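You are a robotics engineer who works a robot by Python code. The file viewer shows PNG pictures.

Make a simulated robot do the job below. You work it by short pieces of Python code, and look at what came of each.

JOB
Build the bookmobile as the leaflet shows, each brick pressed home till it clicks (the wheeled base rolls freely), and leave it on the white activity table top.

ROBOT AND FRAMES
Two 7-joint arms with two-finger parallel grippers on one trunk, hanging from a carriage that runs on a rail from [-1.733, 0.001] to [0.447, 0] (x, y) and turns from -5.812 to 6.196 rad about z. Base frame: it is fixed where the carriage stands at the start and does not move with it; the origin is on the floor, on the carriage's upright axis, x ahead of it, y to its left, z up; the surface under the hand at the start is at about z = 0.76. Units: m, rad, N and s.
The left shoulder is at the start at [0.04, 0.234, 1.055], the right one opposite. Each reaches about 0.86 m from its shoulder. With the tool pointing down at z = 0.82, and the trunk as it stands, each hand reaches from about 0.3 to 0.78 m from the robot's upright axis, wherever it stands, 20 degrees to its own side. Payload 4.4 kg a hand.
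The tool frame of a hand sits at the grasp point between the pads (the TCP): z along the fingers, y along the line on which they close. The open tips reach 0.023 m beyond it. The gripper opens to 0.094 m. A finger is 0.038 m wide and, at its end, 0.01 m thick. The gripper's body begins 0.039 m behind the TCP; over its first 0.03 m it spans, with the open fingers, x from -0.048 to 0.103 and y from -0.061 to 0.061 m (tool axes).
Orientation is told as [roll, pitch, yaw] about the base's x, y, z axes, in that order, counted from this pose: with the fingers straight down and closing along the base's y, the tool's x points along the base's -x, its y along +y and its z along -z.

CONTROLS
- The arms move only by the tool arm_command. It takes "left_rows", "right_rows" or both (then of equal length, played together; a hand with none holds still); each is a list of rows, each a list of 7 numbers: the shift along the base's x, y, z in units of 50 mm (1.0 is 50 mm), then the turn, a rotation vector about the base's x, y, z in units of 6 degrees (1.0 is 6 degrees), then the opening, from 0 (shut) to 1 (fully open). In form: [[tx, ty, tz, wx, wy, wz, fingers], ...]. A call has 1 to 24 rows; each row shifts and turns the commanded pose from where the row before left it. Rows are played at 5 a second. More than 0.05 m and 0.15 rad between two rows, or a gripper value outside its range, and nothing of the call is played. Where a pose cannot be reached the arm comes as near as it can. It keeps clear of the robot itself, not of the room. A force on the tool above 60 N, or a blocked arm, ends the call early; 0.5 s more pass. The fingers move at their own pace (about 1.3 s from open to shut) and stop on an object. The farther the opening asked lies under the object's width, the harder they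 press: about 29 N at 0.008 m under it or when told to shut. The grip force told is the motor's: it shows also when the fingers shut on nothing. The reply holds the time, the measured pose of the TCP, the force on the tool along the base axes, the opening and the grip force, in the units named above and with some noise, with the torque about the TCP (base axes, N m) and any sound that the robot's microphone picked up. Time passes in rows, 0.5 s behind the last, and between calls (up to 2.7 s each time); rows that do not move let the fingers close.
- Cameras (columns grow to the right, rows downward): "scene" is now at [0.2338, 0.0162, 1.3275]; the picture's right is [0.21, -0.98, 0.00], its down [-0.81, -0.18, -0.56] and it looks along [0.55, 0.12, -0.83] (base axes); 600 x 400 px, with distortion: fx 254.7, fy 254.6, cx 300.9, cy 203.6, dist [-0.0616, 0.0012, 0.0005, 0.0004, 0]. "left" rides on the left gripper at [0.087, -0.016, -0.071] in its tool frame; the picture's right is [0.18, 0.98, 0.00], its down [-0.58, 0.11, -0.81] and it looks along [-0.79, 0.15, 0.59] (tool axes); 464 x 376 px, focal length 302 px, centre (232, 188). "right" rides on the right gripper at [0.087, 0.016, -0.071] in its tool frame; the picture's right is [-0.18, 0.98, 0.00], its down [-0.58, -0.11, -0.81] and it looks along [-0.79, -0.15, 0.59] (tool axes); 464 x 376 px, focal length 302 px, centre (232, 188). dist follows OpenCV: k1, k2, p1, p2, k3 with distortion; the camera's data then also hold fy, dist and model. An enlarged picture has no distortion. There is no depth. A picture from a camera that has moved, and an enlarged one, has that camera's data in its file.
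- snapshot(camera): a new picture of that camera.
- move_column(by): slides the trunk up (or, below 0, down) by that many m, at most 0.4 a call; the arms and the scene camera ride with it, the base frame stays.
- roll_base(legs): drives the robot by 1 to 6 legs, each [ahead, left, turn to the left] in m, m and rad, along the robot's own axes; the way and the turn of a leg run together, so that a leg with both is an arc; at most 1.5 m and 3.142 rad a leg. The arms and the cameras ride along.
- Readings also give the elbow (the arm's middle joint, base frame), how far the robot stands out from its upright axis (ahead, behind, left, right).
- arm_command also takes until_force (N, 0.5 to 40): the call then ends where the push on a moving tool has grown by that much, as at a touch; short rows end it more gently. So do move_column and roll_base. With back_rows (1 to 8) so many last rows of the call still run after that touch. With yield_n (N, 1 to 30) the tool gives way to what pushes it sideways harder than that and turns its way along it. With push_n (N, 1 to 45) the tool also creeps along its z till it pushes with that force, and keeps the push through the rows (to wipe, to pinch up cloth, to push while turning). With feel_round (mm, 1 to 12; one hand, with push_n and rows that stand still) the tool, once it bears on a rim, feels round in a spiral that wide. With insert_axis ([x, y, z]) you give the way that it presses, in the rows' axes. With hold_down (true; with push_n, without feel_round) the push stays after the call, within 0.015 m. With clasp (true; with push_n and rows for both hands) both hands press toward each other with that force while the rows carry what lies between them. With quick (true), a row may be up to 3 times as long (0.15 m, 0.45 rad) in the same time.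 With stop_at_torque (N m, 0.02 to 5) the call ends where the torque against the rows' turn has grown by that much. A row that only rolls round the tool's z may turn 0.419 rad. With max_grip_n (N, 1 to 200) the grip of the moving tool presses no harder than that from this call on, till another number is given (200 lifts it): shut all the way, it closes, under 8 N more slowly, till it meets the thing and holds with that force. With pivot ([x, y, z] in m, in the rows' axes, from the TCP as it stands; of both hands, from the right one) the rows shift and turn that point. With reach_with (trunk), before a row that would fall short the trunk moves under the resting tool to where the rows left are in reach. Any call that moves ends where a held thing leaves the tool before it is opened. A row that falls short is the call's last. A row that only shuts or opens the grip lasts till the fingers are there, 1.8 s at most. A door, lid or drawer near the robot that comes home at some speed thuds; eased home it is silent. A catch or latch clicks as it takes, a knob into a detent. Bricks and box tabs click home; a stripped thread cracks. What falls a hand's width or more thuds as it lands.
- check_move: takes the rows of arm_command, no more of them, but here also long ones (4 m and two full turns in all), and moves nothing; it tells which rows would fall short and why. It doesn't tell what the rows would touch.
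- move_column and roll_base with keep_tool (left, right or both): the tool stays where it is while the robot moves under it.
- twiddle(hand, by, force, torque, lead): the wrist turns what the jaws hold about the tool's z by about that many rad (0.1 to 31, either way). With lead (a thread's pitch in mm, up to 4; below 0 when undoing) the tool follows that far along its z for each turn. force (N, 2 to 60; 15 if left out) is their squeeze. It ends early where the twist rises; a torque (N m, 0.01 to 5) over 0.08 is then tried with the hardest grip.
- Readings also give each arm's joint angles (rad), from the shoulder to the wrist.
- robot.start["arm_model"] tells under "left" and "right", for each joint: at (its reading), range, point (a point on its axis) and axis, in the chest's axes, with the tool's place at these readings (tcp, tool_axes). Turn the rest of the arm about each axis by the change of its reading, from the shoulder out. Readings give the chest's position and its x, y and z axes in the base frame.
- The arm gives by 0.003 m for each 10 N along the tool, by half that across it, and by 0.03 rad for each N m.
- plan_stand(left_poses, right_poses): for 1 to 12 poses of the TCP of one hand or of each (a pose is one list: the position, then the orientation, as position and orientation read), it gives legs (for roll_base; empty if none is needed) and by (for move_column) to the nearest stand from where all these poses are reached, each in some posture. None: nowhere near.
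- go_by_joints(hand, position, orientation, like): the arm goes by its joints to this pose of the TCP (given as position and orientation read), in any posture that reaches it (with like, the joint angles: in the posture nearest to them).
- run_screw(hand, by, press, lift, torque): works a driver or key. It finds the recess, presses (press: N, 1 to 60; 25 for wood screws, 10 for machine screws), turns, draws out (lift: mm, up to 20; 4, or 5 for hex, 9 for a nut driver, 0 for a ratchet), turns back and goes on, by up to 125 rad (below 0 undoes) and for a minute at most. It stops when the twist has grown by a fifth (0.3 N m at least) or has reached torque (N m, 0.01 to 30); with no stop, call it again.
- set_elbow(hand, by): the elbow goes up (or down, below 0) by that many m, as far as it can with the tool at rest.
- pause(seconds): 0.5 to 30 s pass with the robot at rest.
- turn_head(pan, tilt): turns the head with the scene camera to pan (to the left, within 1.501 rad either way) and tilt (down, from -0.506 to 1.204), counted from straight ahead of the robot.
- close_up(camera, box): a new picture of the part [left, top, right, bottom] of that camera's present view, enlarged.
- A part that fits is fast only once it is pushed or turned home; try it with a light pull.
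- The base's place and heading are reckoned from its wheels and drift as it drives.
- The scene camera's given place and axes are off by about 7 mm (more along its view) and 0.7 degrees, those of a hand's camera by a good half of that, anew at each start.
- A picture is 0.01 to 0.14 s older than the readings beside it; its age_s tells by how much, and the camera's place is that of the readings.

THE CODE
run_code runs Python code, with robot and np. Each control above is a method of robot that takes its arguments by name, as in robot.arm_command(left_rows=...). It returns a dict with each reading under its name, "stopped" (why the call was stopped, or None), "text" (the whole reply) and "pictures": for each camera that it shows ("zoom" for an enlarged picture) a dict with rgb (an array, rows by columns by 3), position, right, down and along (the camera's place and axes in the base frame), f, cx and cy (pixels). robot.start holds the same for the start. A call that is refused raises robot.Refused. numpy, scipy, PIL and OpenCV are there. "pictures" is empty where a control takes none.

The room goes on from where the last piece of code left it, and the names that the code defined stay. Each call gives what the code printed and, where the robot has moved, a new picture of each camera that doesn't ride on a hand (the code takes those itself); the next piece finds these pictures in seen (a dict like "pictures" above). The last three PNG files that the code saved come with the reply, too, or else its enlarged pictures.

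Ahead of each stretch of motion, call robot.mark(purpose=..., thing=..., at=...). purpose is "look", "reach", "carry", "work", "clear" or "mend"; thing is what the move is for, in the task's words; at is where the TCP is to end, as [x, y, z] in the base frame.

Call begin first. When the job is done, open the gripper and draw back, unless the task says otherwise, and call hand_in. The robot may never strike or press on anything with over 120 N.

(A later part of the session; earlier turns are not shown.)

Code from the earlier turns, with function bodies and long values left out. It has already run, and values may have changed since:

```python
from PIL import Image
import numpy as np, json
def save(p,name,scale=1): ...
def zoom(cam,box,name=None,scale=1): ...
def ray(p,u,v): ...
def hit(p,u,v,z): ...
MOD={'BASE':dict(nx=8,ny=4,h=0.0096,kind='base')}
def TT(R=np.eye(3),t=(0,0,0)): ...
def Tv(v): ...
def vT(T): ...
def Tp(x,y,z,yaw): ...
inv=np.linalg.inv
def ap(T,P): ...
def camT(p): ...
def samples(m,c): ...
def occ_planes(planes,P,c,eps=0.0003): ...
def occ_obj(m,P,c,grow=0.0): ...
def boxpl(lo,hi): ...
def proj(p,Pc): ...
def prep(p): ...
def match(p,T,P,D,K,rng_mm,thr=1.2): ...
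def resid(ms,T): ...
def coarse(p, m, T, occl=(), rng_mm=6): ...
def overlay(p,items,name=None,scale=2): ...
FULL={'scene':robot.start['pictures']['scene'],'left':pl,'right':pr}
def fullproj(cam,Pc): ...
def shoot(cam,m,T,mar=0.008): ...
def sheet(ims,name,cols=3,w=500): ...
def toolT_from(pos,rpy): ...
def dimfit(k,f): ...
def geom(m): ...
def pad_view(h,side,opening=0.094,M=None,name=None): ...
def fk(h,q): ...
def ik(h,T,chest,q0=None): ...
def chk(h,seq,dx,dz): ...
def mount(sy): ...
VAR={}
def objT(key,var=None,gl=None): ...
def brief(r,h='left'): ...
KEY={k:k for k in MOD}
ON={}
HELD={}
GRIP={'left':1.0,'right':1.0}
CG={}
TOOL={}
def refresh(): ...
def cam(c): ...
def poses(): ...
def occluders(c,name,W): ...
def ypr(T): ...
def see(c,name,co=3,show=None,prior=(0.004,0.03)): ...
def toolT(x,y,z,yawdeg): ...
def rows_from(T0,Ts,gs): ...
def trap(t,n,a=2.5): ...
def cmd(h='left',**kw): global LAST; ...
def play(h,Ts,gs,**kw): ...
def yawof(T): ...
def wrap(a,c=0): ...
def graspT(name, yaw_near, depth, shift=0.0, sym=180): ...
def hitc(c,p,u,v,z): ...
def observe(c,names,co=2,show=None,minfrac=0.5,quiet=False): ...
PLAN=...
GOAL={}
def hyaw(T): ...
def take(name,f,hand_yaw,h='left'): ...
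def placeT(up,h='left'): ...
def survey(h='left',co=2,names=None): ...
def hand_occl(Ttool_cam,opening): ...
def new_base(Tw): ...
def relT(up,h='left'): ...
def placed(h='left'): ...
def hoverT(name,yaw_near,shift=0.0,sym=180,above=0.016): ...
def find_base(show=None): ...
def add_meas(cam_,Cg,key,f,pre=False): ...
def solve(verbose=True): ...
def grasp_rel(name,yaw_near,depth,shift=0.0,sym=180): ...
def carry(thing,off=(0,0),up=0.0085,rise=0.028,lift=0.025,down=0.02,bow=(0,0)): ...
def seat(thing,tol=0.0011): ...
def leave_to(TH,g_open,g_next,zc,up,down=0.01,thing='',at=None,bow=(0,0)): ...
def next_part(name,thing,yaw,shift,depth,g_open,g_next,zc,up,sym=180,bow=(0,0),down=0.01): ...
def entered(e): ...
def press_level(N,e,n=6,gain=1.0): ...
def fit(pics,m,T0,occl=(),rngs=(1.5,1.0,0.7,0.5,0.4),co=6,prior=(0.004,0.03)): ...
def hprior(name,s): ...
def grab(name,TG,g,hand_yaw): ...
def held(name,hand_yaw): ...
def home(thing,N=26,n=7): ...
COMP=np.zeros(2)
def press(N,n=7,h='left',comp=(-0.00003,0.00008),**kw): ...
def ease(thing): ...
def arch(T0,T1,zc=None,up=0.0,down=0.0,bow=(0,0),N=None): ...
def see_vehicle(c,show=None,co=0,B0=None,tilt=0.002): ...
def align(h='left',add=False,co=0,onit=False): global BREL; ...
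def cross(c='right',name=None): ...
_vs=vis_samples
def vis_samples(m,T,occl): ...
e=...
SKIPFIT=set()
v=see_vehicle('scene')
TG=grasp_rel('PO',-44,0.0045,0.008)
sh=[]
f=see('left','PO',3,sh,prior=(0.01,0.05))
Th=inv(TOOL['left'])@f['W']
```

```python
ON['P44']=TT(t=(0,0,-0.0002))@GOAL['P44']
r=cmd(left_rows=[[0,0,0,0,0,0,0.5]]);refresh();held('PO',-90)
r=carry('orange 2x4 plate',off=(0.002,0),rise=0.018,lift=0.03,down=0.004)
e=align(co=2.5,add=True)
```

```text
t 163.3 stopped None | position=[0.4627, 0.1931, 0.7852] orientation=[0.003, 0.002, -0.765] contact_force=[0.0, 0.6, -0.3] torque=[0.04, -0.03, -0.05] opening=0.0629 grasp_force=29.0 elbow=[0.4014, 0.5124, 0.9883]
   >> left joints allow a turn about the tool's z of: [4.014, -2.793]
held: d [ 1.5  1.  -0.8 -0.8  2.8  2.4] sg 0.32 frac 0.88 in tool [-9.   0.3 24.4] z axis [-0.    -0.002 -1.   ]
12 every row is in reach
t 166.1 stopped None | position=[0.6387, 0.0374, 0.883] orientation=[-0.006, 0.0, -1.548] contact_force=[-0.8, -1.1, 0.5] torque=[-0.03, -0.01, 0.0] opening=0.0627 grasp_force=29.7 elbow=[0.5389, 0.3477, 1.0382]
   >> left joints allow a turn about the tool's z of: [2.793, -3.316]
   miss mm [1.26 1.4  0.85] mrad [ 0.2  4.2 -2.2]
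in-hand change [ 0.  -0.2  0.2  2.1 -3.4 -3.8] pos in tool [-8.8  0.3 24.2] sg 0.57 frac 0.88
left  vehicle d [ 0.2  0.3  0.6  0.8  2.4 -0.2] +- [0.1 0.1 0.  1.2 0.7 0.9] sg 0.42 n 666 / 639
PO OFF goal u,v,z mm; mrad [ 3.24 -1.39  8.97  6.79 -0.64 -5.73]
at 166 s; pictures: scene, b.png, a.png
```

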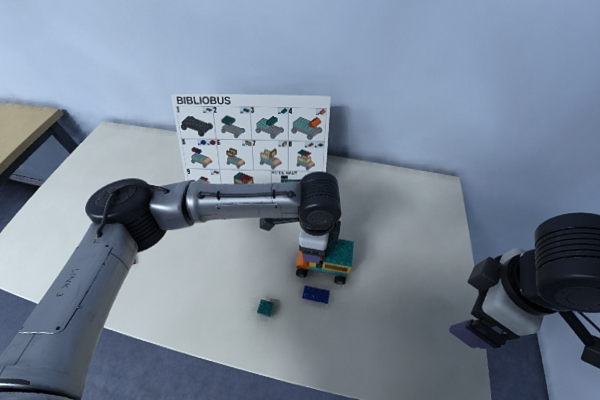

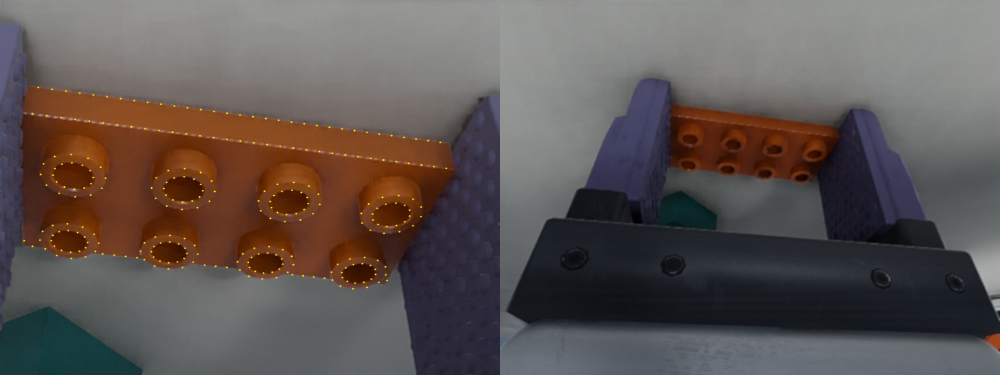

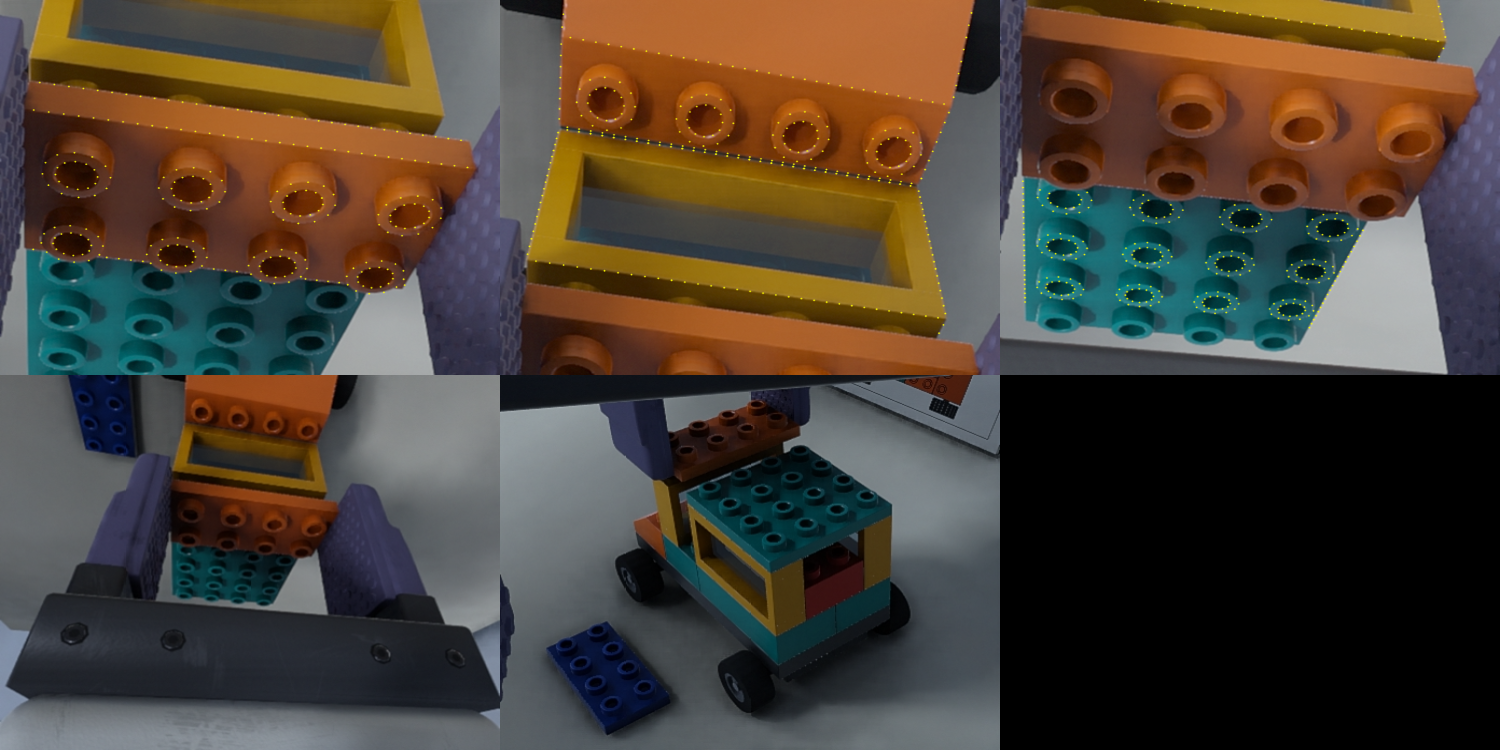

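```python
def offT(u,v=0): return TT(t=BREL[:3,:3]@[u,v,0])
r=play('left',arch(TOOL['left'],offT(0.0006)@relT(0.0056),N=2),GRIP['left']);e=align()
if -0.0002<e[0]<0.002 and abs(e[1])<0.0015 and not r['stopped']:
    robot.mark(purpose='work',thing='orange 2x4 plate',at=relT(0)[:3,3].tolist())
    r=play('left',[offT(0.0001)@relT(u) for u in (min(0.0052,e[2]),0.004,0.0025,0.001,-0.0005)],GRIP['left'],until_force=7);e=align()
    if entered(e): print(home('orange 2x4 plate',20))
```

```text
t 166.8 stopped None | position=[0.6372, 0.0341, 0.8791] orientation=[0.001, 0.001, -1.548] contact_force=[0.3, 0.9, 0.3] torque=[0.01, -0.02, 0.0] opening=0.0627 grasp_force=28.9 elbow=[0.5425, 0.3492, 1.0367]
   >> left joints allow a turn about the tool's z of: [2.793, -3.316]
   miss mm [ 0.9   0.79 -0.39] mrad [ 2.9 -1.3 -3.7]
in-hand change [-0.   0.  -0.   1.3  0.   0.6] pos in tool [-8.8  0.3 24.2] sg 0.54 frac 0.88
left  vehicle d [ 0.6 -1.   0.7  1.   2.   0.1] +- [0.  0.1 0.  1.2 0.7 0.9] sg 0.42 n 670 / 637
PO OFF goal u,v,z mm; mrad [ 1.02  0.37  5.13 -1.57 -1.18 -3.39]
t 168.5 stopped stopped in row 5 (left hand): the force on the tool changed by as much as was asked; the commanded pose now lies on the row's line, as far along as the tool got | position=[0.6375, 0.034, 0.8765] orientation=[0.004, -0.007, -1.539] contact_force=[0.0, 0.1, 0.3] torque=[0.03, -0.03, 0.01] opening=0.0627 grasp_force=28.9 elbow=[0.5413, 0.3461, 1.0392]
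   >> left joints allow a turn about the tool's z of: [2.793, -3.316] | stopped in row 5 (left hand): the force on the tool changed by as much as was asked; the commanded pose now lies on the row's line, as far along as the tool got
   miss mm [-2.02 -1.85  3.49] mrad [-7.  -3.7  3.8]
in-hand change [ 0.   0.  -0.   1.  -0.6 -0.6] pos in tool [-8.9  0.3 24.2] sg 0.53 frac 0.88
left  vehicle d [-1.1  1.1  1.   0.6  0.5  2. ] +- [0.  0.1 0.  1.1 0.7 0.9] sg 0.41 n 680 / 639
PO OFF goal u,v,z mm; mrad [-0.1  -0.17  2.72 -2.61  9.68  1.31]
t 170.1 stopped None | position=[0.6386, 0.0353, 0.8737] orientation=[0.003, -0.01, -1.541] contact_force=[-3.2, 0.4, 19.0] torque=[0.06, 0.17, 0.03] opening=0.0627 grasp_force=28.9 elbow=[0.5367, 0.3497, 1.0356]
   >> left joints allow a turn about the tool's z of: [2.793, -3.316] | heard: click
in-hand change [-0.   0.3 -0.2  2.3 -0.7  1. ] pos in tool [-9.2  0.3 24.4] sg 0.59 frac 0.88
left  vehicle d [ 1.6  1.   1.9  1.3 -0.2  3.6] +- [0.1 0.1 0.  1.3 0.8 1.1] sg 0.46 n 628 / 586
PO OFF goal u,v,z mm; mrad [-0.49 -0.24 -0.54 -0.49 16.87  1.2 ]
t 170.8 stopped None | position=[0.6386, 0.035, 0.8737] orientation=[0.003, -0.008, -1.541] contact_force=[-0.3, -0.6, -0.1] torque=[-0.04, 0.01, -0.04] opening=0.0627 grasp_force=29.2 elbow=[0.5377, 0.3457, 1.0342]
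   >> left joints allow a turn about the tool's z of: [2.793, -3.316]
in-hand change [-0.  -0.   0.  -0.6  1.3  0.5] pos in tool [-9.1  0.3 24.4] sg 0.62 frac 0.88
left  vehicle d [ 0.7 -0.2 -0.3  0.8 -2.1  1.6] +- [0.1 0.1 0.  1.3 0.8 1.1] sg 0.43 n 603 / 565
PO OFF goal u,v,z mm; mrad [-0.46 -0.21 -0.49 -2.21 15.92  2.47]
True
at 171 s; pictures: scene, a.png
```

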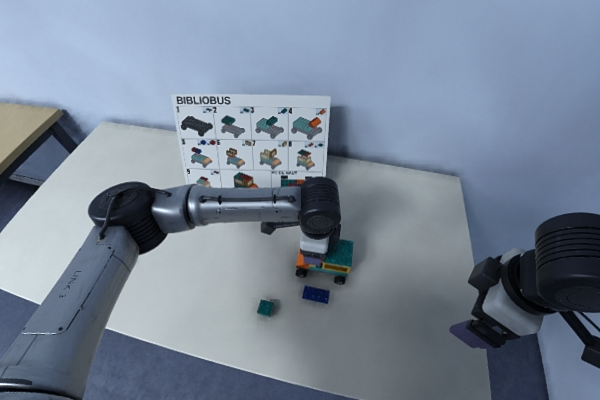

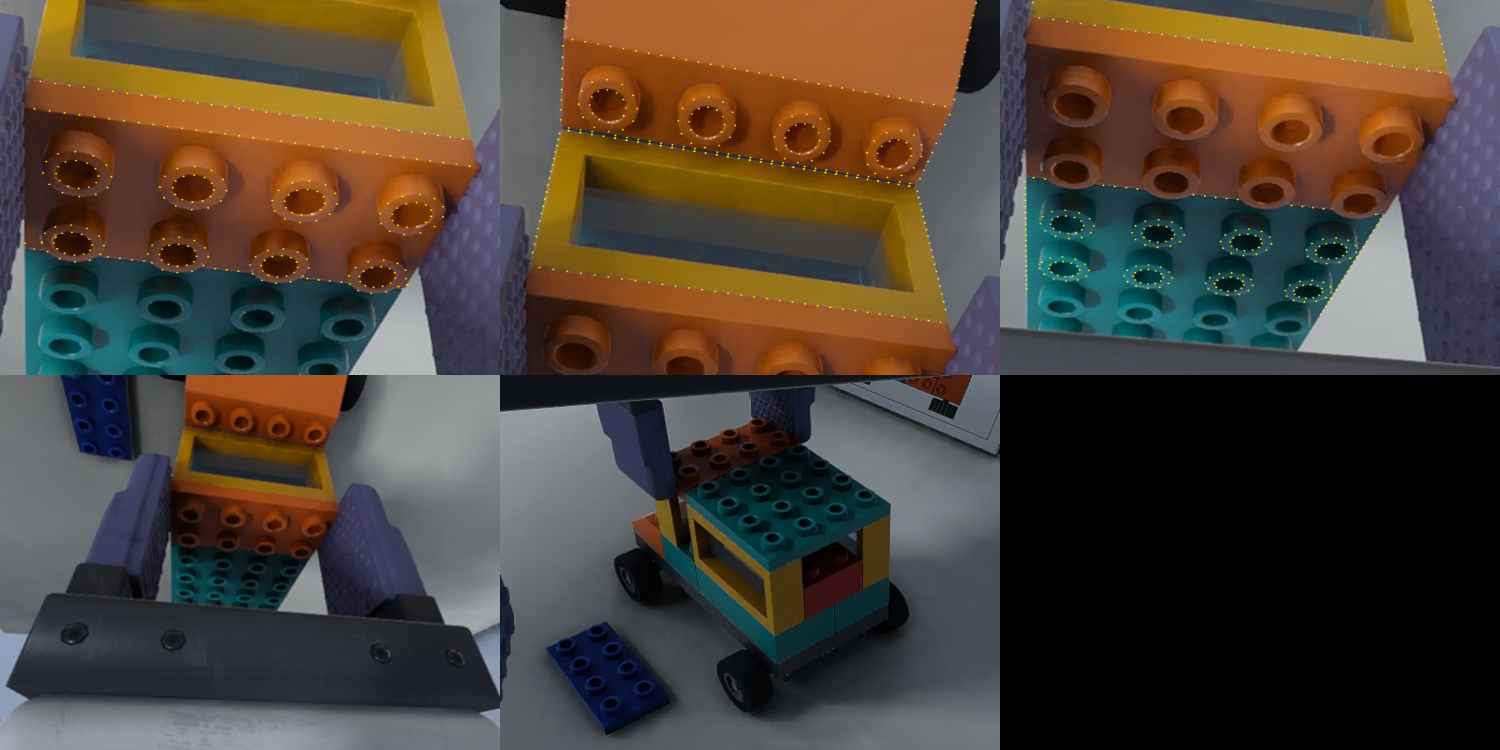

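```python
next_part('PR','red 2x4 plate',34,0.0,0.0032,0.83,0.83,0.897,0.016,down=0.004)
ON['PO']=TT(t=(0,0,-0.0002))@GOAL['PO'];PLAN['PR']=(0,0,0.064-0.00055,0)
v=see_vehicle('scene')
if v and v['sg']<0.45 and v['n']>900: add_meas('scene',CG['scene'],KEY['BASE'],v)
E=solve(False);cross('scene','PO');cross('right','PO')
z=zoom('scene',[285,225,365,290],'c.png')
TG=grasp_rel('PR',34,0.0032,0.0)
r=play('left',arch(TOOL['left'],TG,N=4),GRIP['left'])
sh=[];f=see('left','PR',3,sh,prior=(0.01,0.05));Th=inv(TOOL['left'])@f['W'];print(Th.round(4),f['sg'],f['frac']);sheet(sh+[np.asarray(FULL['left']['rgb']).astype(np.uint8)],'b.png',2)
```

```text
pre-check scene [  3.3   0.6   1.1   5.4   7.7 -27.2] 0.66 0.15
t 171.6 stopped None | position=[0.6385, 0.0349, 0.8738] orientation=[0.002, 0.001, -1.539] contact_force=[0.2, 0.1, -0.7] torque=[0.01, -0.02, -0.02] opening=0.0781 grasp_force=0.1 elbow=[0.538, 0.3442, 1.0361]
   >> left joints allow a turn about the tool's z of: [2.793, -3.316]
22 every row is in reach
t 176.3 stopped None | position=[0.5228, 0.5338, 0.8065] orientation=[-0.004, 0.0, 0.587] contact_force=[0.4, -0.3, 0.5] torque=[-0.02, -0.01, -0.04] opening=0.0781 grasp_force=0.0 elbow=[0.2374, 0.6058, 1.11]
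   >> left joints allow a turn about the tool's z of: [3.84, -1.92]
   miss mm [-0.09 -1.04 -1.65] mrad [-2.2 -1.6 -1.9]
left PR d [ 0.3 -0.9  0.3  1.1 -1.  -0.3] sg 0.31 n 308 0.99 
right vehicle d [ 1.  -0.2 -1.2  4.1  6.2  1.1] +- [0.1 0.1 0.1 0.8 0.8 0.7] sg 0.44 n 1639 / 1659
scene vehicle d [-0.1  0.3 -0.   6.5  1.4  1.2] +- [0.  0.1 0.2 0.6 0.7 0.5] sg 0.28 n 1587 / 1594
scene vehicle d [ 0.1 -0.1 -0.1  6.3  1.3  0.3] +- [0.  0.1 0.2 0.6 0.7 0.5] sg 0.28 n 1586 / 1594
scene cross-check PO [-0.11  0.32  0.76 -2.65  3.65  2.01] 0.22 1.0
right vehicle d [ 0.  -0.2 -0.9  3.4  5.  -0.6] +- [0.2 0.1 0.1 0.8 0.8 0.7] sg 0.46 n 1642 / 1659
right cross-check PO [ 1.62 -0.94 -1.23 -7.19 -1.41  0.62] 0.33 0.78
PR seen d [ 0.2 -0.6  0.2  1.3 -1.2 -0.8] sg 0.33 frac 0.99
t 177.4 stopped None | position=[0.5207, 0.535, 0.7852] orientation=[-0.002, -0.001, 0.585] contact_force=[-0.2, 0.0, -0.4] torque=[-0.03, 0.04, 0.03] opening=0.0781 grasp_force=0.1 elbow=[0.245, 0.6047, 1.1007]
   >> left joints allow a turn about the tool's z of: [3.84, -1.92]
   miss mm [ 0.97  0.19 -0.35] mrad [-1.1 -1.8 -2.3]
[[-0.002  -1.     -0.0035  0.0002]
 [-1.      0.002  -0.0009  0.0003]
 [ 0.0009  0.0035 -1.      0.026 ]
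 [ 0.      0.      0.      1.    ]] 0.47284433101186707 0.9804560260586319
at 177 s; pictures: scene, c.png, a.png, b.png
```

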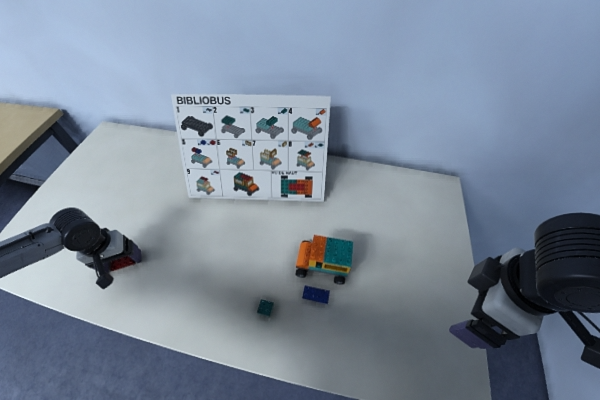

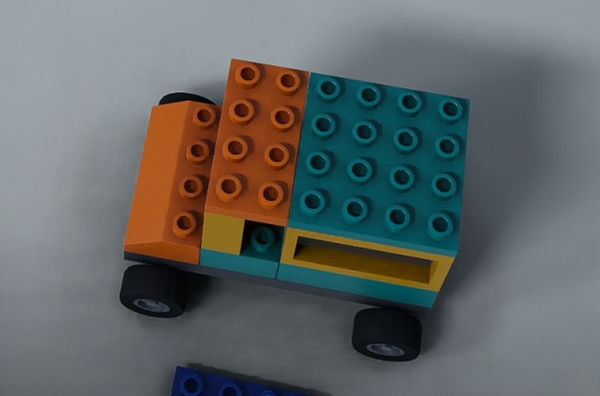

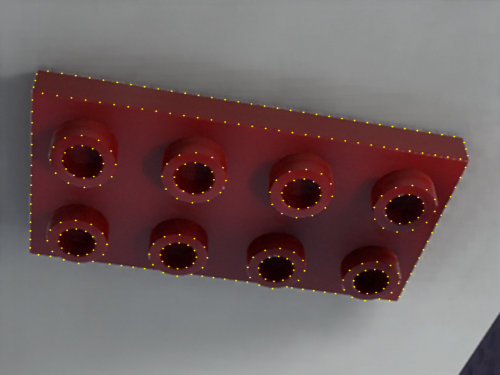

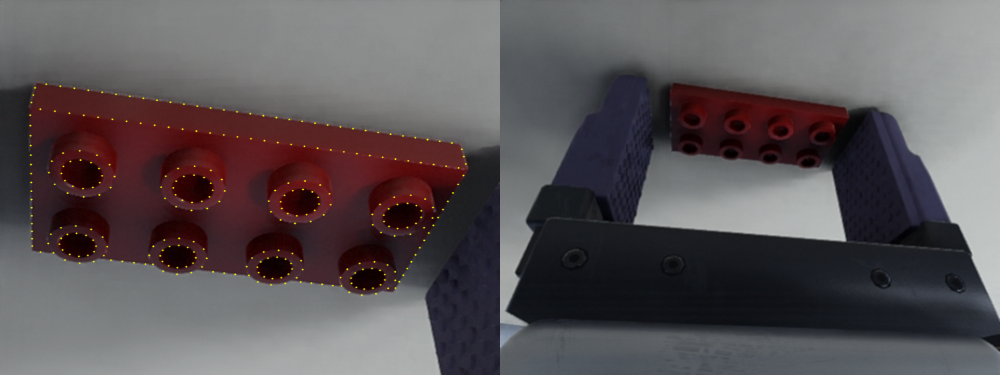

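```python
r=cmd(left_rows=[[0,0,0,0,0,0,0.5]]);refresh();held('PR',1)
assert abs(r['left_opening']-0.0627)<0.0012
r=carry('red 2x4 plate',rise=0.016,lift=0.015,down=0.003)
e=align(co=2.5,add=True)
```

```text
t 178.2 stopped None | position=[0.5203, 0.535, 0.7854] orientation=[-0.002, -0.001, 0.585] contact_force=[0.5, 0.0, -1.0] torque=[-0.03, 0.02, -0.02] opening=0.0632 grasp_force=29.4 elbow=[0.245, 0.6047, 1.1007]
   >> left joints allow a turn about the tool's z of: [3.84, -1.92]
held: d [ 0.1  1.1  0.2 -0.5 -2.1 -6.3] sg 0.44 frac 0.83 in tool [-0.9  0.3 26. ] z axis [-0.001  0.    -1.   ]
19 every row is in reach
t 182.4 stopped None | position=[0.6357, 0.0093, 0.8883] orientation=[0.0, 0.0, 0.034] contact_force=[-0.4, -0.2, -0.8] torque=[0.02, 0.03, -0.01] opening=0.0632 grasp_force=28.9 elbow=[0.5433, 0.3232, 1.0258]
   >> left joints allow a turn about the tool's z of: [4.363, -1.745]
   miss mm [-1.43  0.92  0.39] mrad [ 2.7 -2.1  5.2]
in-hand change [ 0.  -0.4  0.3  1.4  1.   1.3] pos in tool [-0.5  0.3 25.8] sg 0.31 frac 0.87
left  vehicle d [ 0.2  0.4  1.4  2.1  1.5 -0.7] +- [0.  0.1 0.  0.8 0.5 0.5] sg 0.6 n 773 / 612
PR OFF goal u,v,z mm; mrad [ 0.65  1.54  7.72 -5.72 -5.26  7.13]
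at 182 s; pictures: scene, b.png, a.png
```

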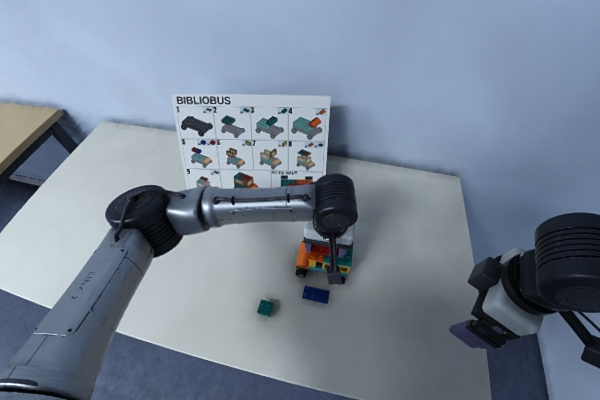

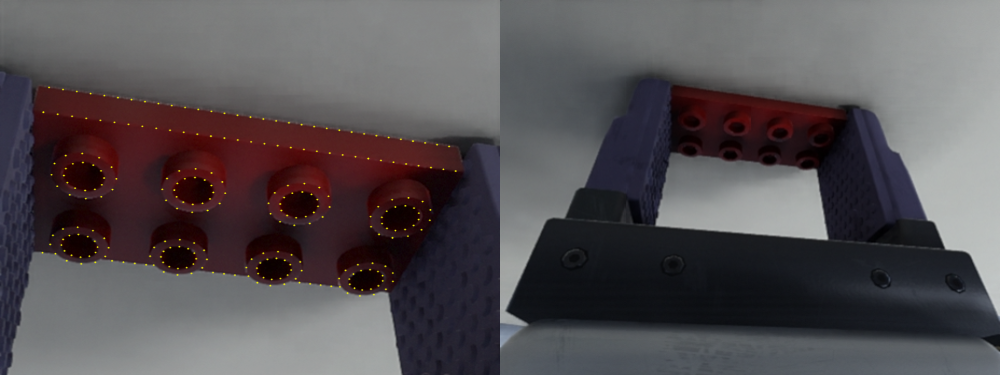

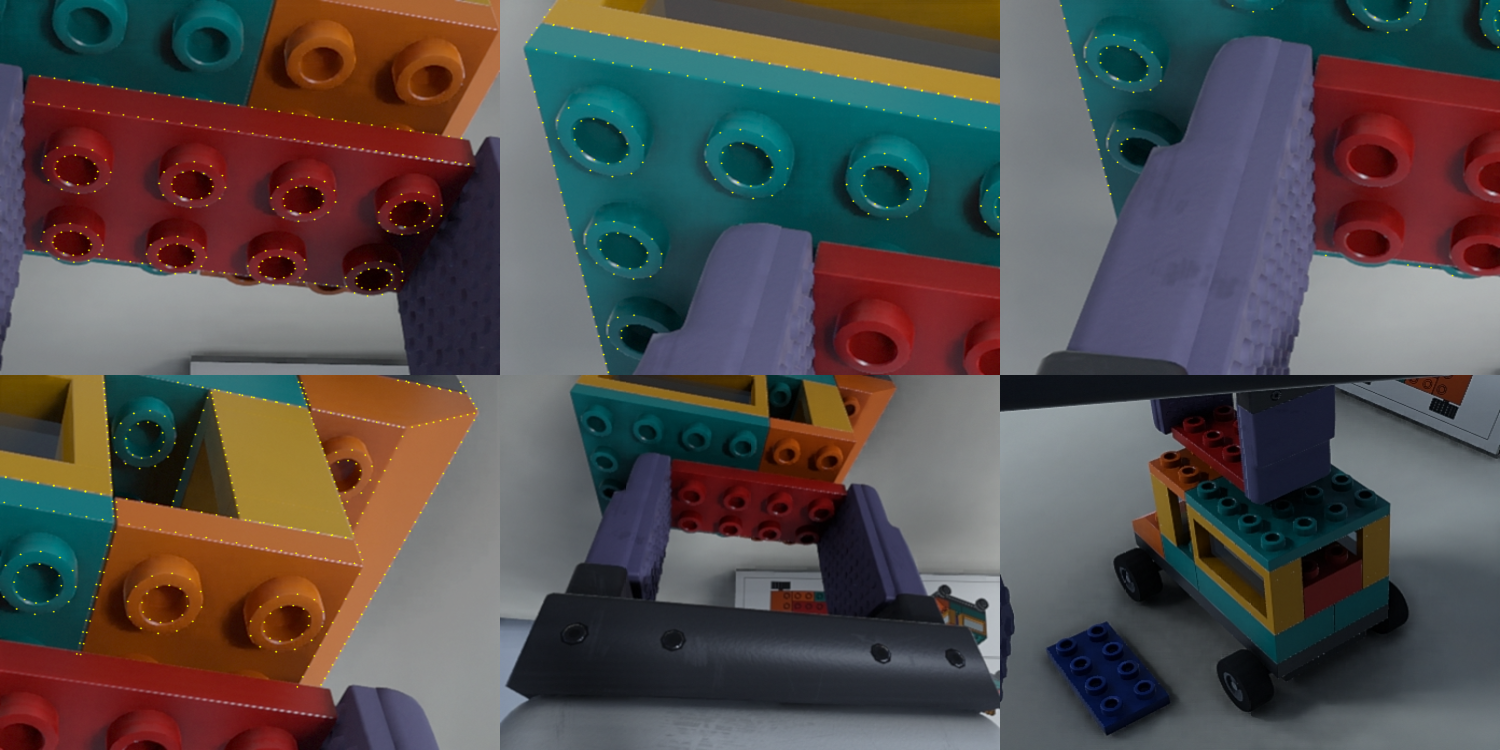

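```python
e=seat('red 2x4 plate');print(entered(e))
```

```text
t 183.0 stopped None | position=[0.6384, 0.0091, 0.8883] orientation=[0.001, -0.003, 0.026] contact_force=[0.6, 0.4, -0.4] torque=[-0.01, -0.01, -0.01] opening=0.0632 grasp_force=29.3 elbow=[0.5481, 0.3221, 1.0286]
   >> left joints allow a turn about the tool's z of: [4.363, -1.745]
   miss mm [ 0.48 -0.64 -0.66] mrad [ 4.2 -3.9 -2.6]
in-hand change [ 0.   0.  -0.   0.  -1.1 -0.9] pos in tool [-0.6  0.3 25.8] sg 0.3 frac 0.87
left  vehicle d [-0.2 -0.7  0.1  3.2  2.8 -1.8] +- [0.  0.1 0.  0.9 0.6 0.5] sg 0.6 n 770 / 599
PR OFF goal u,v,z mm; mrad [-0.17  0.51  6.79 -5.07 -4.26 -2.27]
t 184.6 stopped stopped in row 5 (left hand): the force on the tool changed by as much as was asked; the commanded pose now lies on the row's line, as far along as the tool got | position=[0.6386, 0.0096, 0.8848] orientation=[-0.008, 0.006, 0.027] contact_force=[-0.4, -0.7, 0.3] torque=[0.04, 0.0, -0.02] opening=0.0632 grasp_force=29.2 elbow=[0.5418, 0.3241, 1.0219]
   >> left joints allow a turn about the tool's z of: [4.363, -1.745] | stopped in row 5 (left hand): the force on the tool changed by as much as was asked; the commanded pose now lies on the row's line, as far along as the tool got
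   miss mm [-0.22  0.56  3.21] mrad [-5.3  2.  -2. ]
in-hand change [ 0.   0.  -0.   1.5 -0.2 -0.4] pos in tool [-0.6  0.3 25.8] sg 0.31 frac 0.87
left  vehicle d [ 0.2 -0.4 -0.4  2.6  2.5 -1.5] +- [0.  0.1 0.  0.8 0.6 0.6] sg 0.66 n 837 / 674
PR OFF goal u,v,z mm; mrad [-0.03 -0.08  3.21  1.3   5.77 -2.63]
True
at 185 s; pictures: scene, a.png
```

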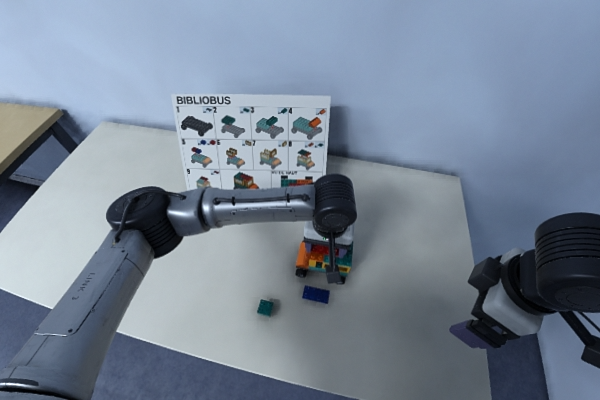

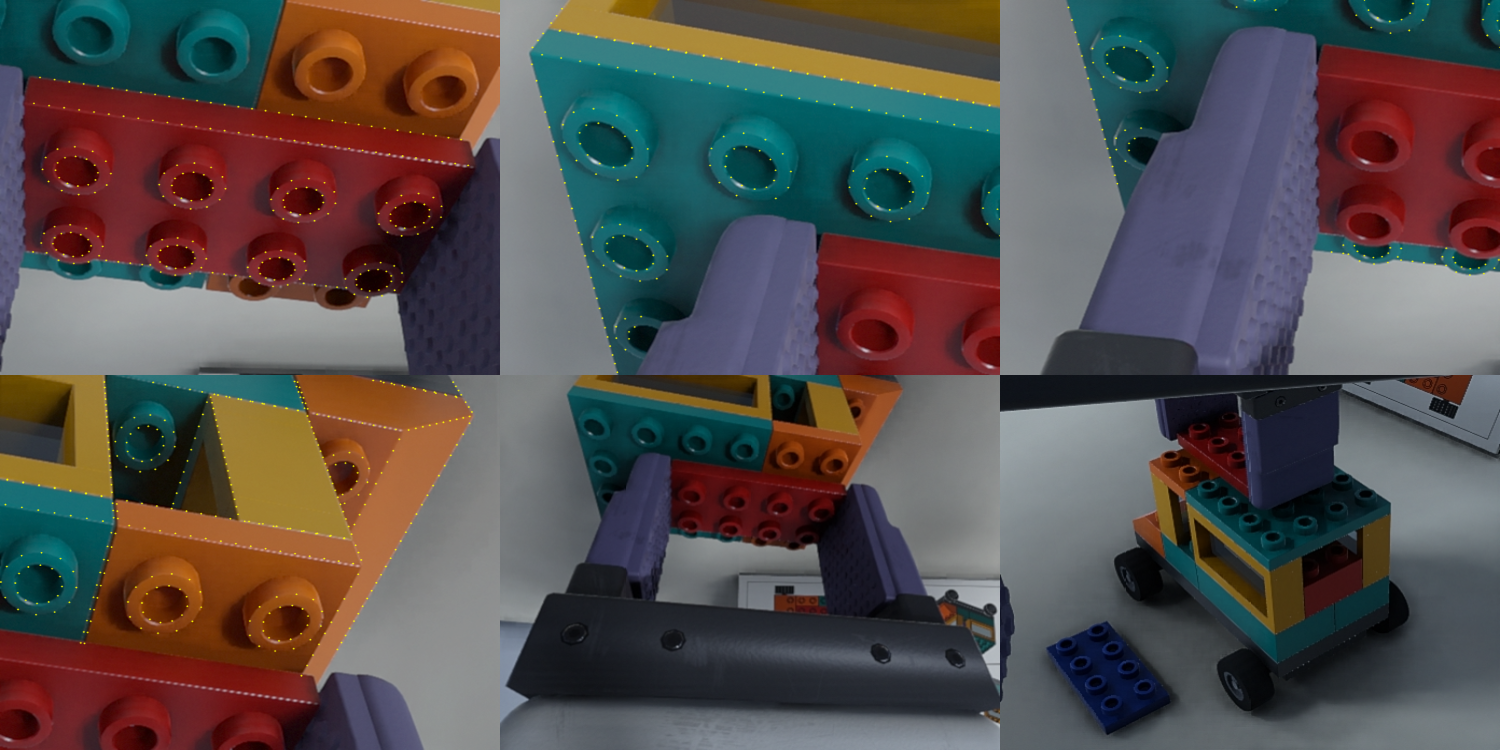

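```python
robot.mark(purpose='work',thing='red 2x4 plate',at=(TOOL['left'][:3,3]+[0,0,0.005]).tolist())
r=cmd(left_rows=[[0,0,0,0,0,0,0.77],[0,0,0.13,0,0,0,0.77],[0,0,0.13,0,0,0,0.77]]);refresh()
name,Th=HELD.pop('left');ON['PR']=TT(t=(0,0,0.0032))@GOAL['PR']
def pr_state():
    sh=[];global SKIPFIT
    SKIPFIT={'PR'};v=see_vehicle('left',sh,co=2.5);SKIPFIT=set()
    f=see('left','PR',3,sh,prior=(0.01,0.05));Tv_=inv(v['W'])@f['W'];G=GOAL['PR'];e=np.r_[Tv_[:3,3]-G[:3,3],vT(Tv_@inv(G))[3:]]
    Tt=inv(TOOL['left'])@f['W'];print('PR off',(e*1e3).round(2),'sg',round(f['sg'],2),round(f['frac'],2),'in tool',(Tt[:3,3]*1e3).round(1),Tt[:3,2].round(3))
    sheet([sh[-1],np.asarray(FULL['left']['rgb']).astype(np.uint8),np.asarray(zoom('right',[190,95,350,225])['rgb']).astype(np.uint8)[::-1,::-1]],'a.png');return e,Tt
e,Tt=pr_state()
if Tt[2,3]>0.0365 and max(abs(Tt[:2,3]))<0.0025 and max(abs(e[:2]))<0.0007:
    r=cmd(left_rows=[[0,0,0,0,0,0,0.42]]);refresh();e,Tt=pr_state()
```

```text
t 186.0 stopped None | position=[0.6382, 0.0102, 0.898] orientation=[-0.008, 0.004, 0.027] contact_force=[0.7, 0.1, -0.5] torque=[0.02, 0.01, -0.03] opening=0.0721 grasp_force=0.1 elbow=[0.5436, 0.3231, 1.0288]
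   >> left joints allow a turn about the tool's z of: [4.363, -1.745]
left  vehicle d [ 0.2  0.3  0.1  1.7  2.  -0.5] +- [0.  0.1 0.  0.8 0.5 0.5] sg 0.5 n 753 / 624
PR off [-0.09  0.09  3.4   1.73  8.92 -3.4 ] sg 0.34 1.0 in tool [-0.3  0.2 39.1] [ 0.002  0.003 -1.   ]
t 187.0 stopped None | position=[0.6381, 0.0102, 0.8979] orientation=[-0.008, 0.004, 0.027] contact_force=[-0.1, 0.0, 0.1] torque=[0.03, 0.0, -0.03] opening=0.0388 grasp_force=0.0 elbow=[0.5436, 0.3231, 1.0288]
   >> left joints allow a turn about the tool's z of: [4.363, -1.745]
left  vehicle d [ 0.1  0.3  0.1  2.1  1.8 -1. ] +- [0.  0.1 0.  0.7 0.4 0.4] sg 0.41 n 857 / 665
PR off [-0.04 -0.08  3.28 -3.3  10.19 -4.47] sg 0.34 0.61 in tool [-0.6  0.3 39.2] [ 0.007  0.004 -1.   ]
at 187 s; pictures: scene, a.png
```

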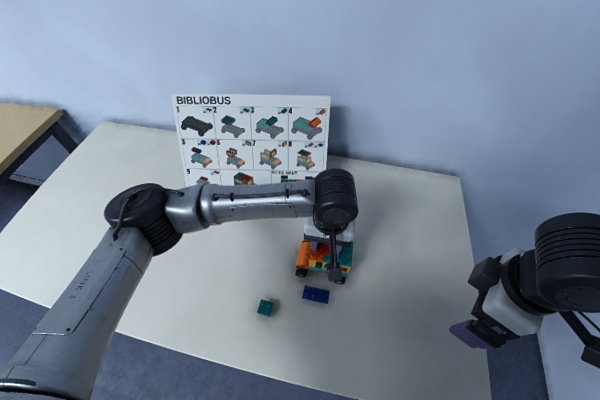

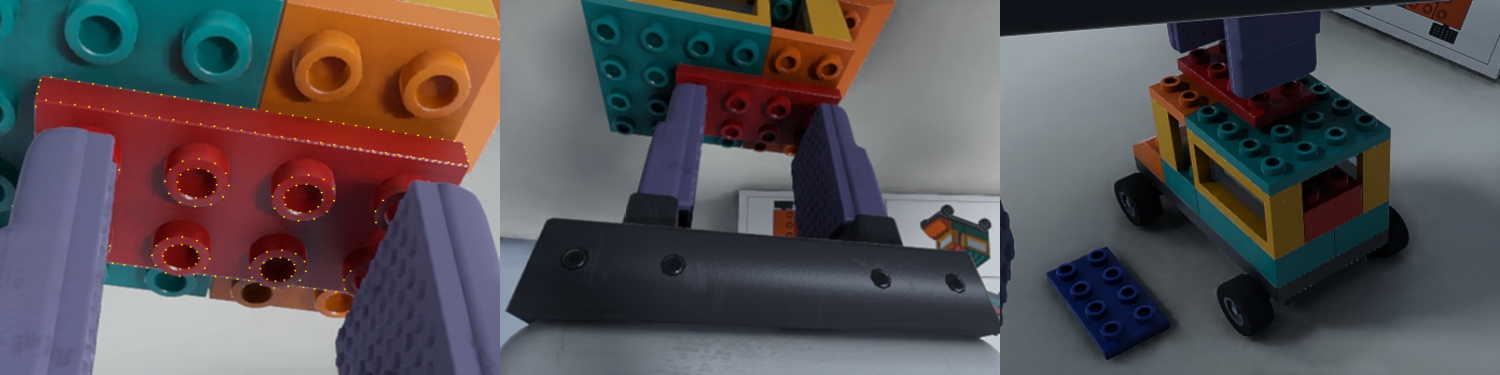

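```python
r=cmd(left_rows=[[0,0,-0.055,0,0,0,0.42]]*2,until_force=5);refresh()
COMP[:]=0;r=press(27);heard=r.get('heard')
ON['PR']=GOAL['PR'].copy();e,Tt=pr_state()
```

```text
t 187.7 stopped None | position=[0.6385, 0.0101, 0.8927] orientation=[-0.008, 0.006, 0.027] contact_force=[-0.3, -0.4, 1.9] torque=[-0.02, 0.02, -0.02] opening=0.0388 grasp_force=0.0 elbow=[0.5444, 0.3253, 1.026]
   >> left joints allow a turn about the tool's z of: [4.363, -1.745]
t 189.3 stopped None | position=[0.6384, 0.0113, 0.8894] orientation=[-0.006, 0.001, 0.026] contact_force=[-3.6, -0.6, 26.8] torque=[0.29, 0.09, 0.06] opening=0.0388 grasp_force=0.0 elbow=[0.5385, 0.325, 1.0226]
   >> left joints allow a turn about the tool's z of: [4.363, -1.745] | heard: click
left  vehicle d [ 1.   0.7  1.3  2.7  2.3 -0.2] +- [0.  0.1 0.  0.7 0.5 0.5] sg 0.55 n 924 / 727
PR off [  0.04  -0.39   0.04 -15.97   2.44  -2.39] sg 0.31 0.52 in tool [-0.8  0.3 34. ] [ 0.015 -0.002 -1.   ]
at 189 s; pictures: scene, a.png
```

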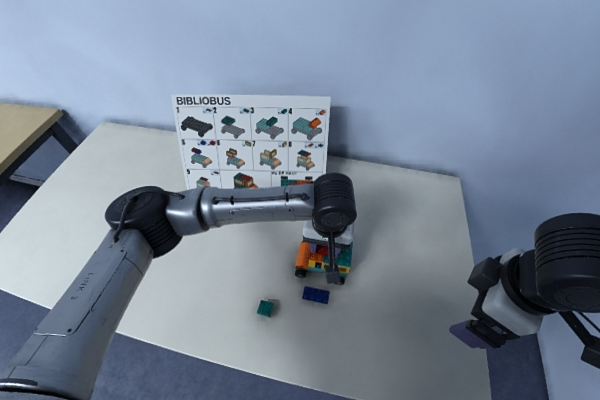

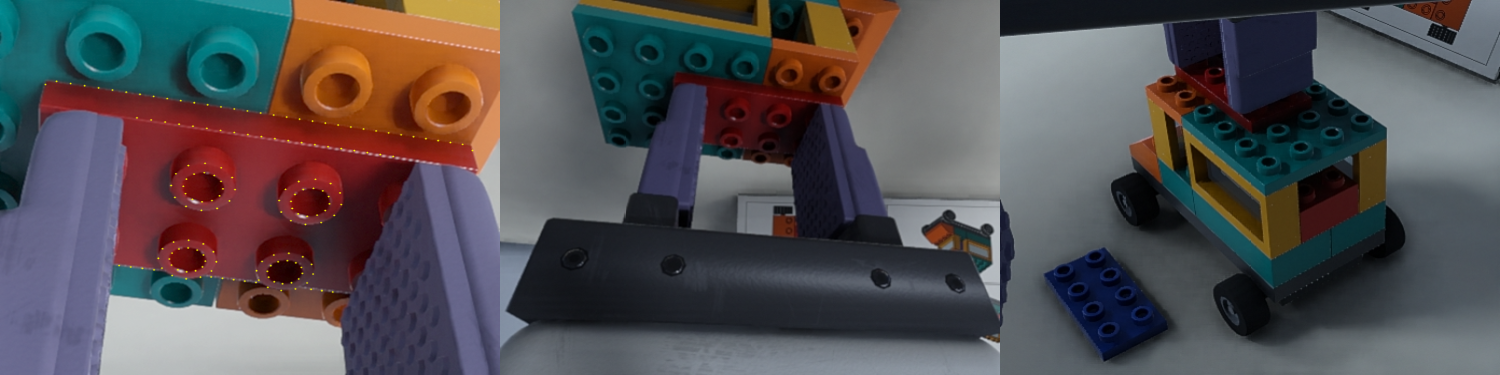

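```python
robot.mark(purpose='clear',thing='bookmobile',at=[0.55,0.25,1.02])
rows=[[float(-COMP[0]/0.15),float(-COMP[1]/0.15),0.085,0,0,0,0.42]]*3+[[0,0,0.08,0,0,0,0.42],[0,0,0.25,0,0,0,0.42],[-0.15,0,0.35,0,0,0,1],[-0.3,0,0.3,0,0,0,1],[-0.2,0,0.15,0,0,0,1]]
COMP[:]=0;r=cmd(left_rows=rows);refresh()
v=find_base()
for c in ('left','right','scene'):
    v=see_vehicle(c,co=2.5,tilt=0.01)
    for k in ON:
        f=see(c,k,2,prior=(0.01,0.02))
        if f and f['frac']>0.3:
            G=ON[k];Tv_=inv(v['W'])@f['W'];print('  ',c,k,(np.r_[Tv_[:3,3]-G[:3,3],vT(Tv_@inv(G))[3:]]*1e3).round(1),round(f['sg'],2),round(f['frac'],2))
def up(z,name,flip=True):
    im=np.asarray(z['rgb']).astype(np.uint8);im=im[::-1,::-1] if flip else im
    Image.fromarray((255*(im/255.)**0.7).astype(np.uint8)).resize((im.shape[1]*2,im.shape[0]*2),Image.LANCZOS).save(name)
up(zoom('left',[125,40,365,225]),'a.png');up(zoom('right',[205,95,335,210]),'b.png');up(zoom('scene',[285,225,365,290]),'c.png',False)
```

```text
t 191.4 stopped None | position=[0.6057, 0.0091, 0.9473] orientation=[-0.008, 0.001, 0.026] contact_force=[-0.1, -0.2, -0.5] torque=[-0.01, -0.01, -0.02] opening=0.0938 grasp_force=0.1 elbow=[0.5537, 0.3309, 1.064]
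   >> left joints allow a turn about the tool's z of: [4.538, -1.571]
right vehicle d [-1.2 -0.8  0.1  3.7  4.7 -4.2] +- [0.2 0.1 0.1 0.8 0.8 0.8] sg 0.48 n 1698 / 1723
left  vehicle d [0.2 2.5 1.2 8.  3.8 1.8] +- [0.  0.  0.1 0.6 0.6 0.5] sg 0.44 n 1808 / 1341
   left S [ 0.  -0.  -0.1 -6.6 -0.5  1.4] 0.21 0.49
   left W3 [ 0.1  0.1  0.2  0.8 -1.2  0.3] 0.15 0.36
   left P44 [-0.  -0.2 -0.3 -6.  -1.4 -0.3] 0.29 0.77
   left PO [ 0.1 -0.2 -0.1 -7.9 -5.2  1.9] 0.44 0.53
   left PR [ -0.1  -0.    0.2 -11.    6.   -2.5] 0.33 0.97
right vehicle d [-0.1 -0.   0.   4.5  6.2 -0.4] +- [0.2 0.1 0.1 0.9 0.9 0.8] sg 0.49 n 1705 / 1723
   right T2 [-1.   0.8  1.3  4.  -6.6  3.2] 0.21 0.35
   right R [-0.7  0.7  0.6 -7.3  4.1 -3.5] 0.33 0.47
   right W3 [-0.9  0.5  0.9  2.3  1.4 -1.3] 0.15 0.52
   right P44 [ 1.6 -1.  -1.4 -6.  -6.3  0.3] 0.35 0.7
   right PO [ 1.5 -0.8 -0.9 -6.3 -2.3  1.1] 0.32 0.44
   right PR [ 0.8 -0.5 -0.5 -8.9  0.  -0. ] 0.32 0.87
scene vehicle d [ 1.1  0.4 -0.6  7.7  0.2  6.8] +- [0.1 0.4 1.2 1.6 1.7 2. ] sg 0.31 n 378 / 386
   scene S [ 0.1 -0.4 -0.9 -5.6 -2.  -1.1] 0.27 0.47
   scene W1 [ 0.2  3.1  8.2 -3.6  1.7 15.3] 0.22 0.33
at 191 s; pictures: scene, a.png, b.png, c.png
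```

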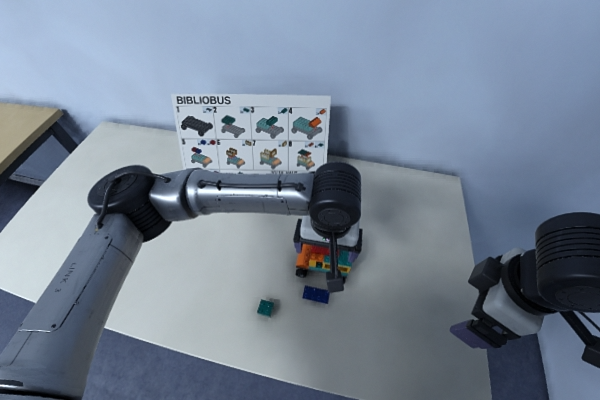

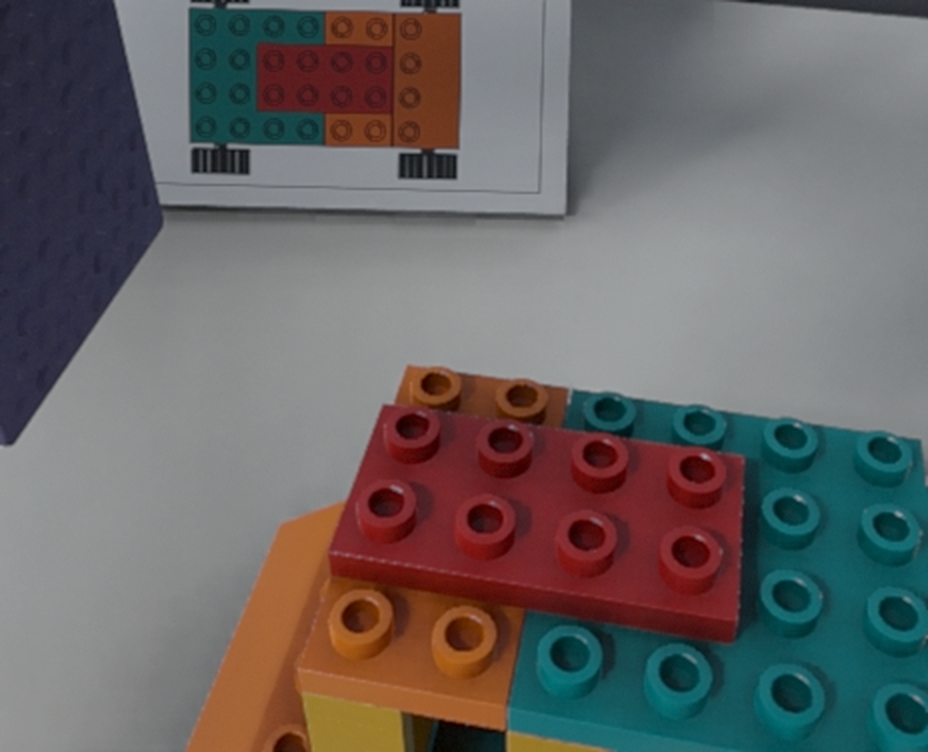

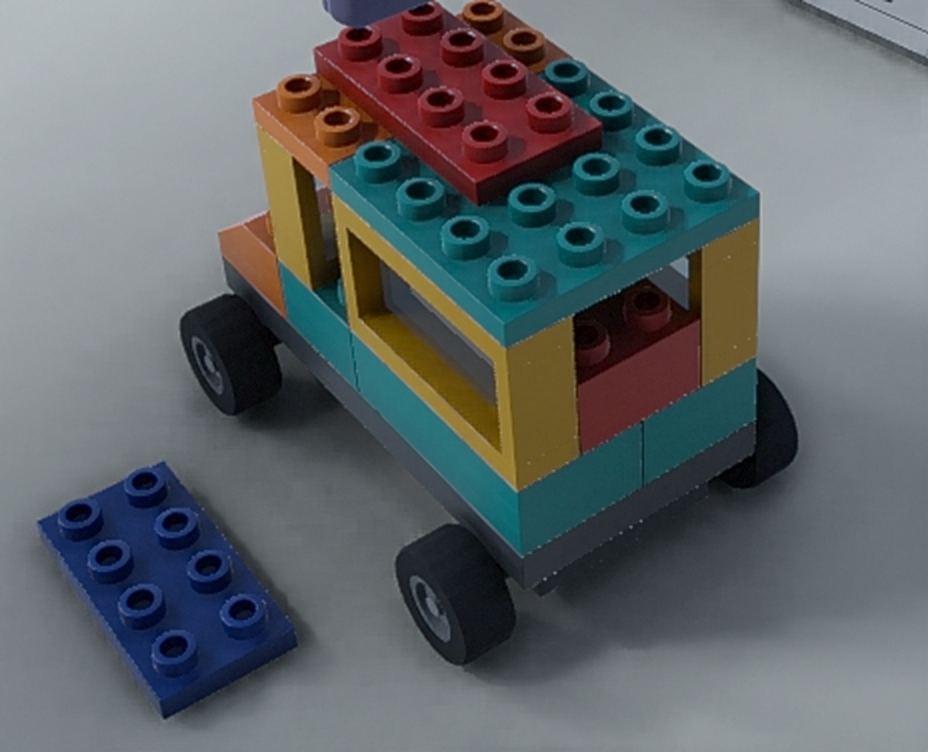

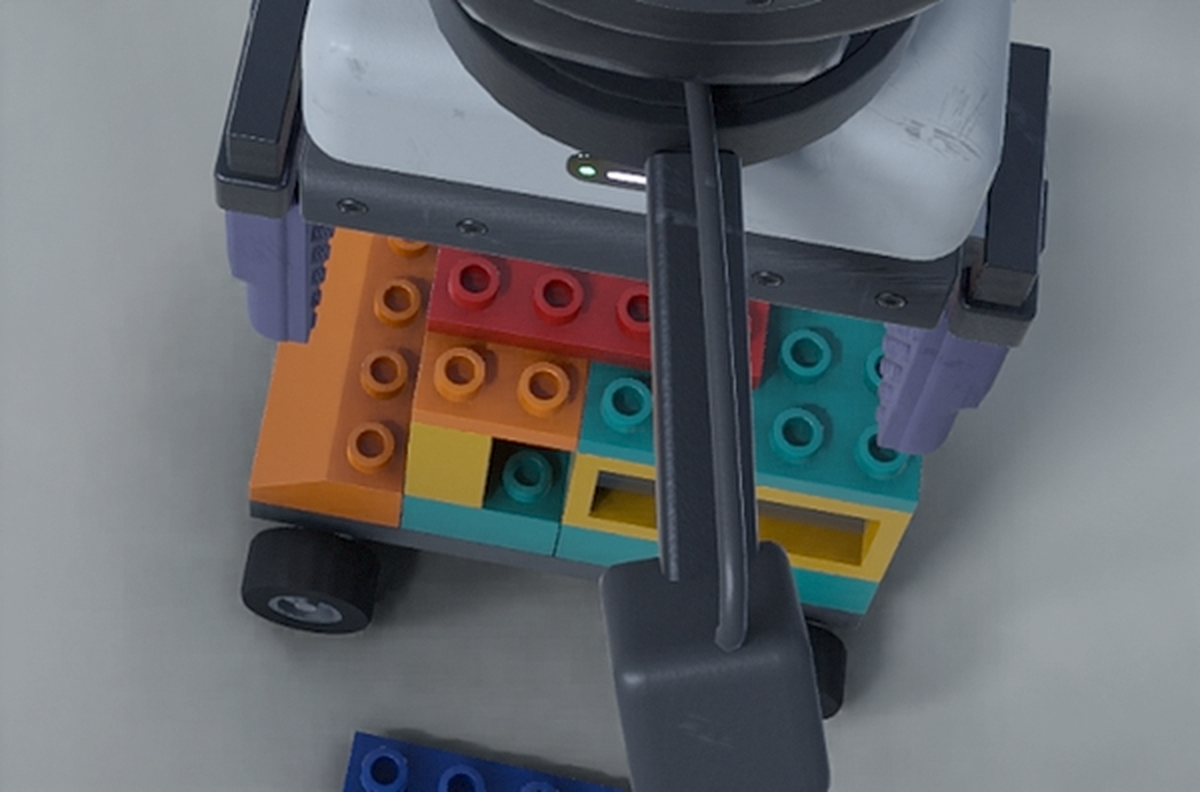

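```python
W=poses()
def zat(c,Pv,half):
    uv=fullproj(c,ap(inv(cam(c))@W['BASE'],[Pv]))[0];Hh,Ww=FULL[c]['rgb'].shape[:2];hw=np.array([half,half*Hh/Ww]);uv=np.clip(uv,hw,[Ww,Hh]-hw)
    return zoom(c,[float(x) for x in np.r_[uv-hw,uv+hw]])
up(zat('left',(-0.02,0.016,0.064),42),'a.png');up(zat('left',(0.014,0.02,0.062),48),'b.png');up(zat('right',(-0.02,0.016,0.06),39),'c.png')
```

```text
at 191 s; pictures: a.png, b.png, c.png
```

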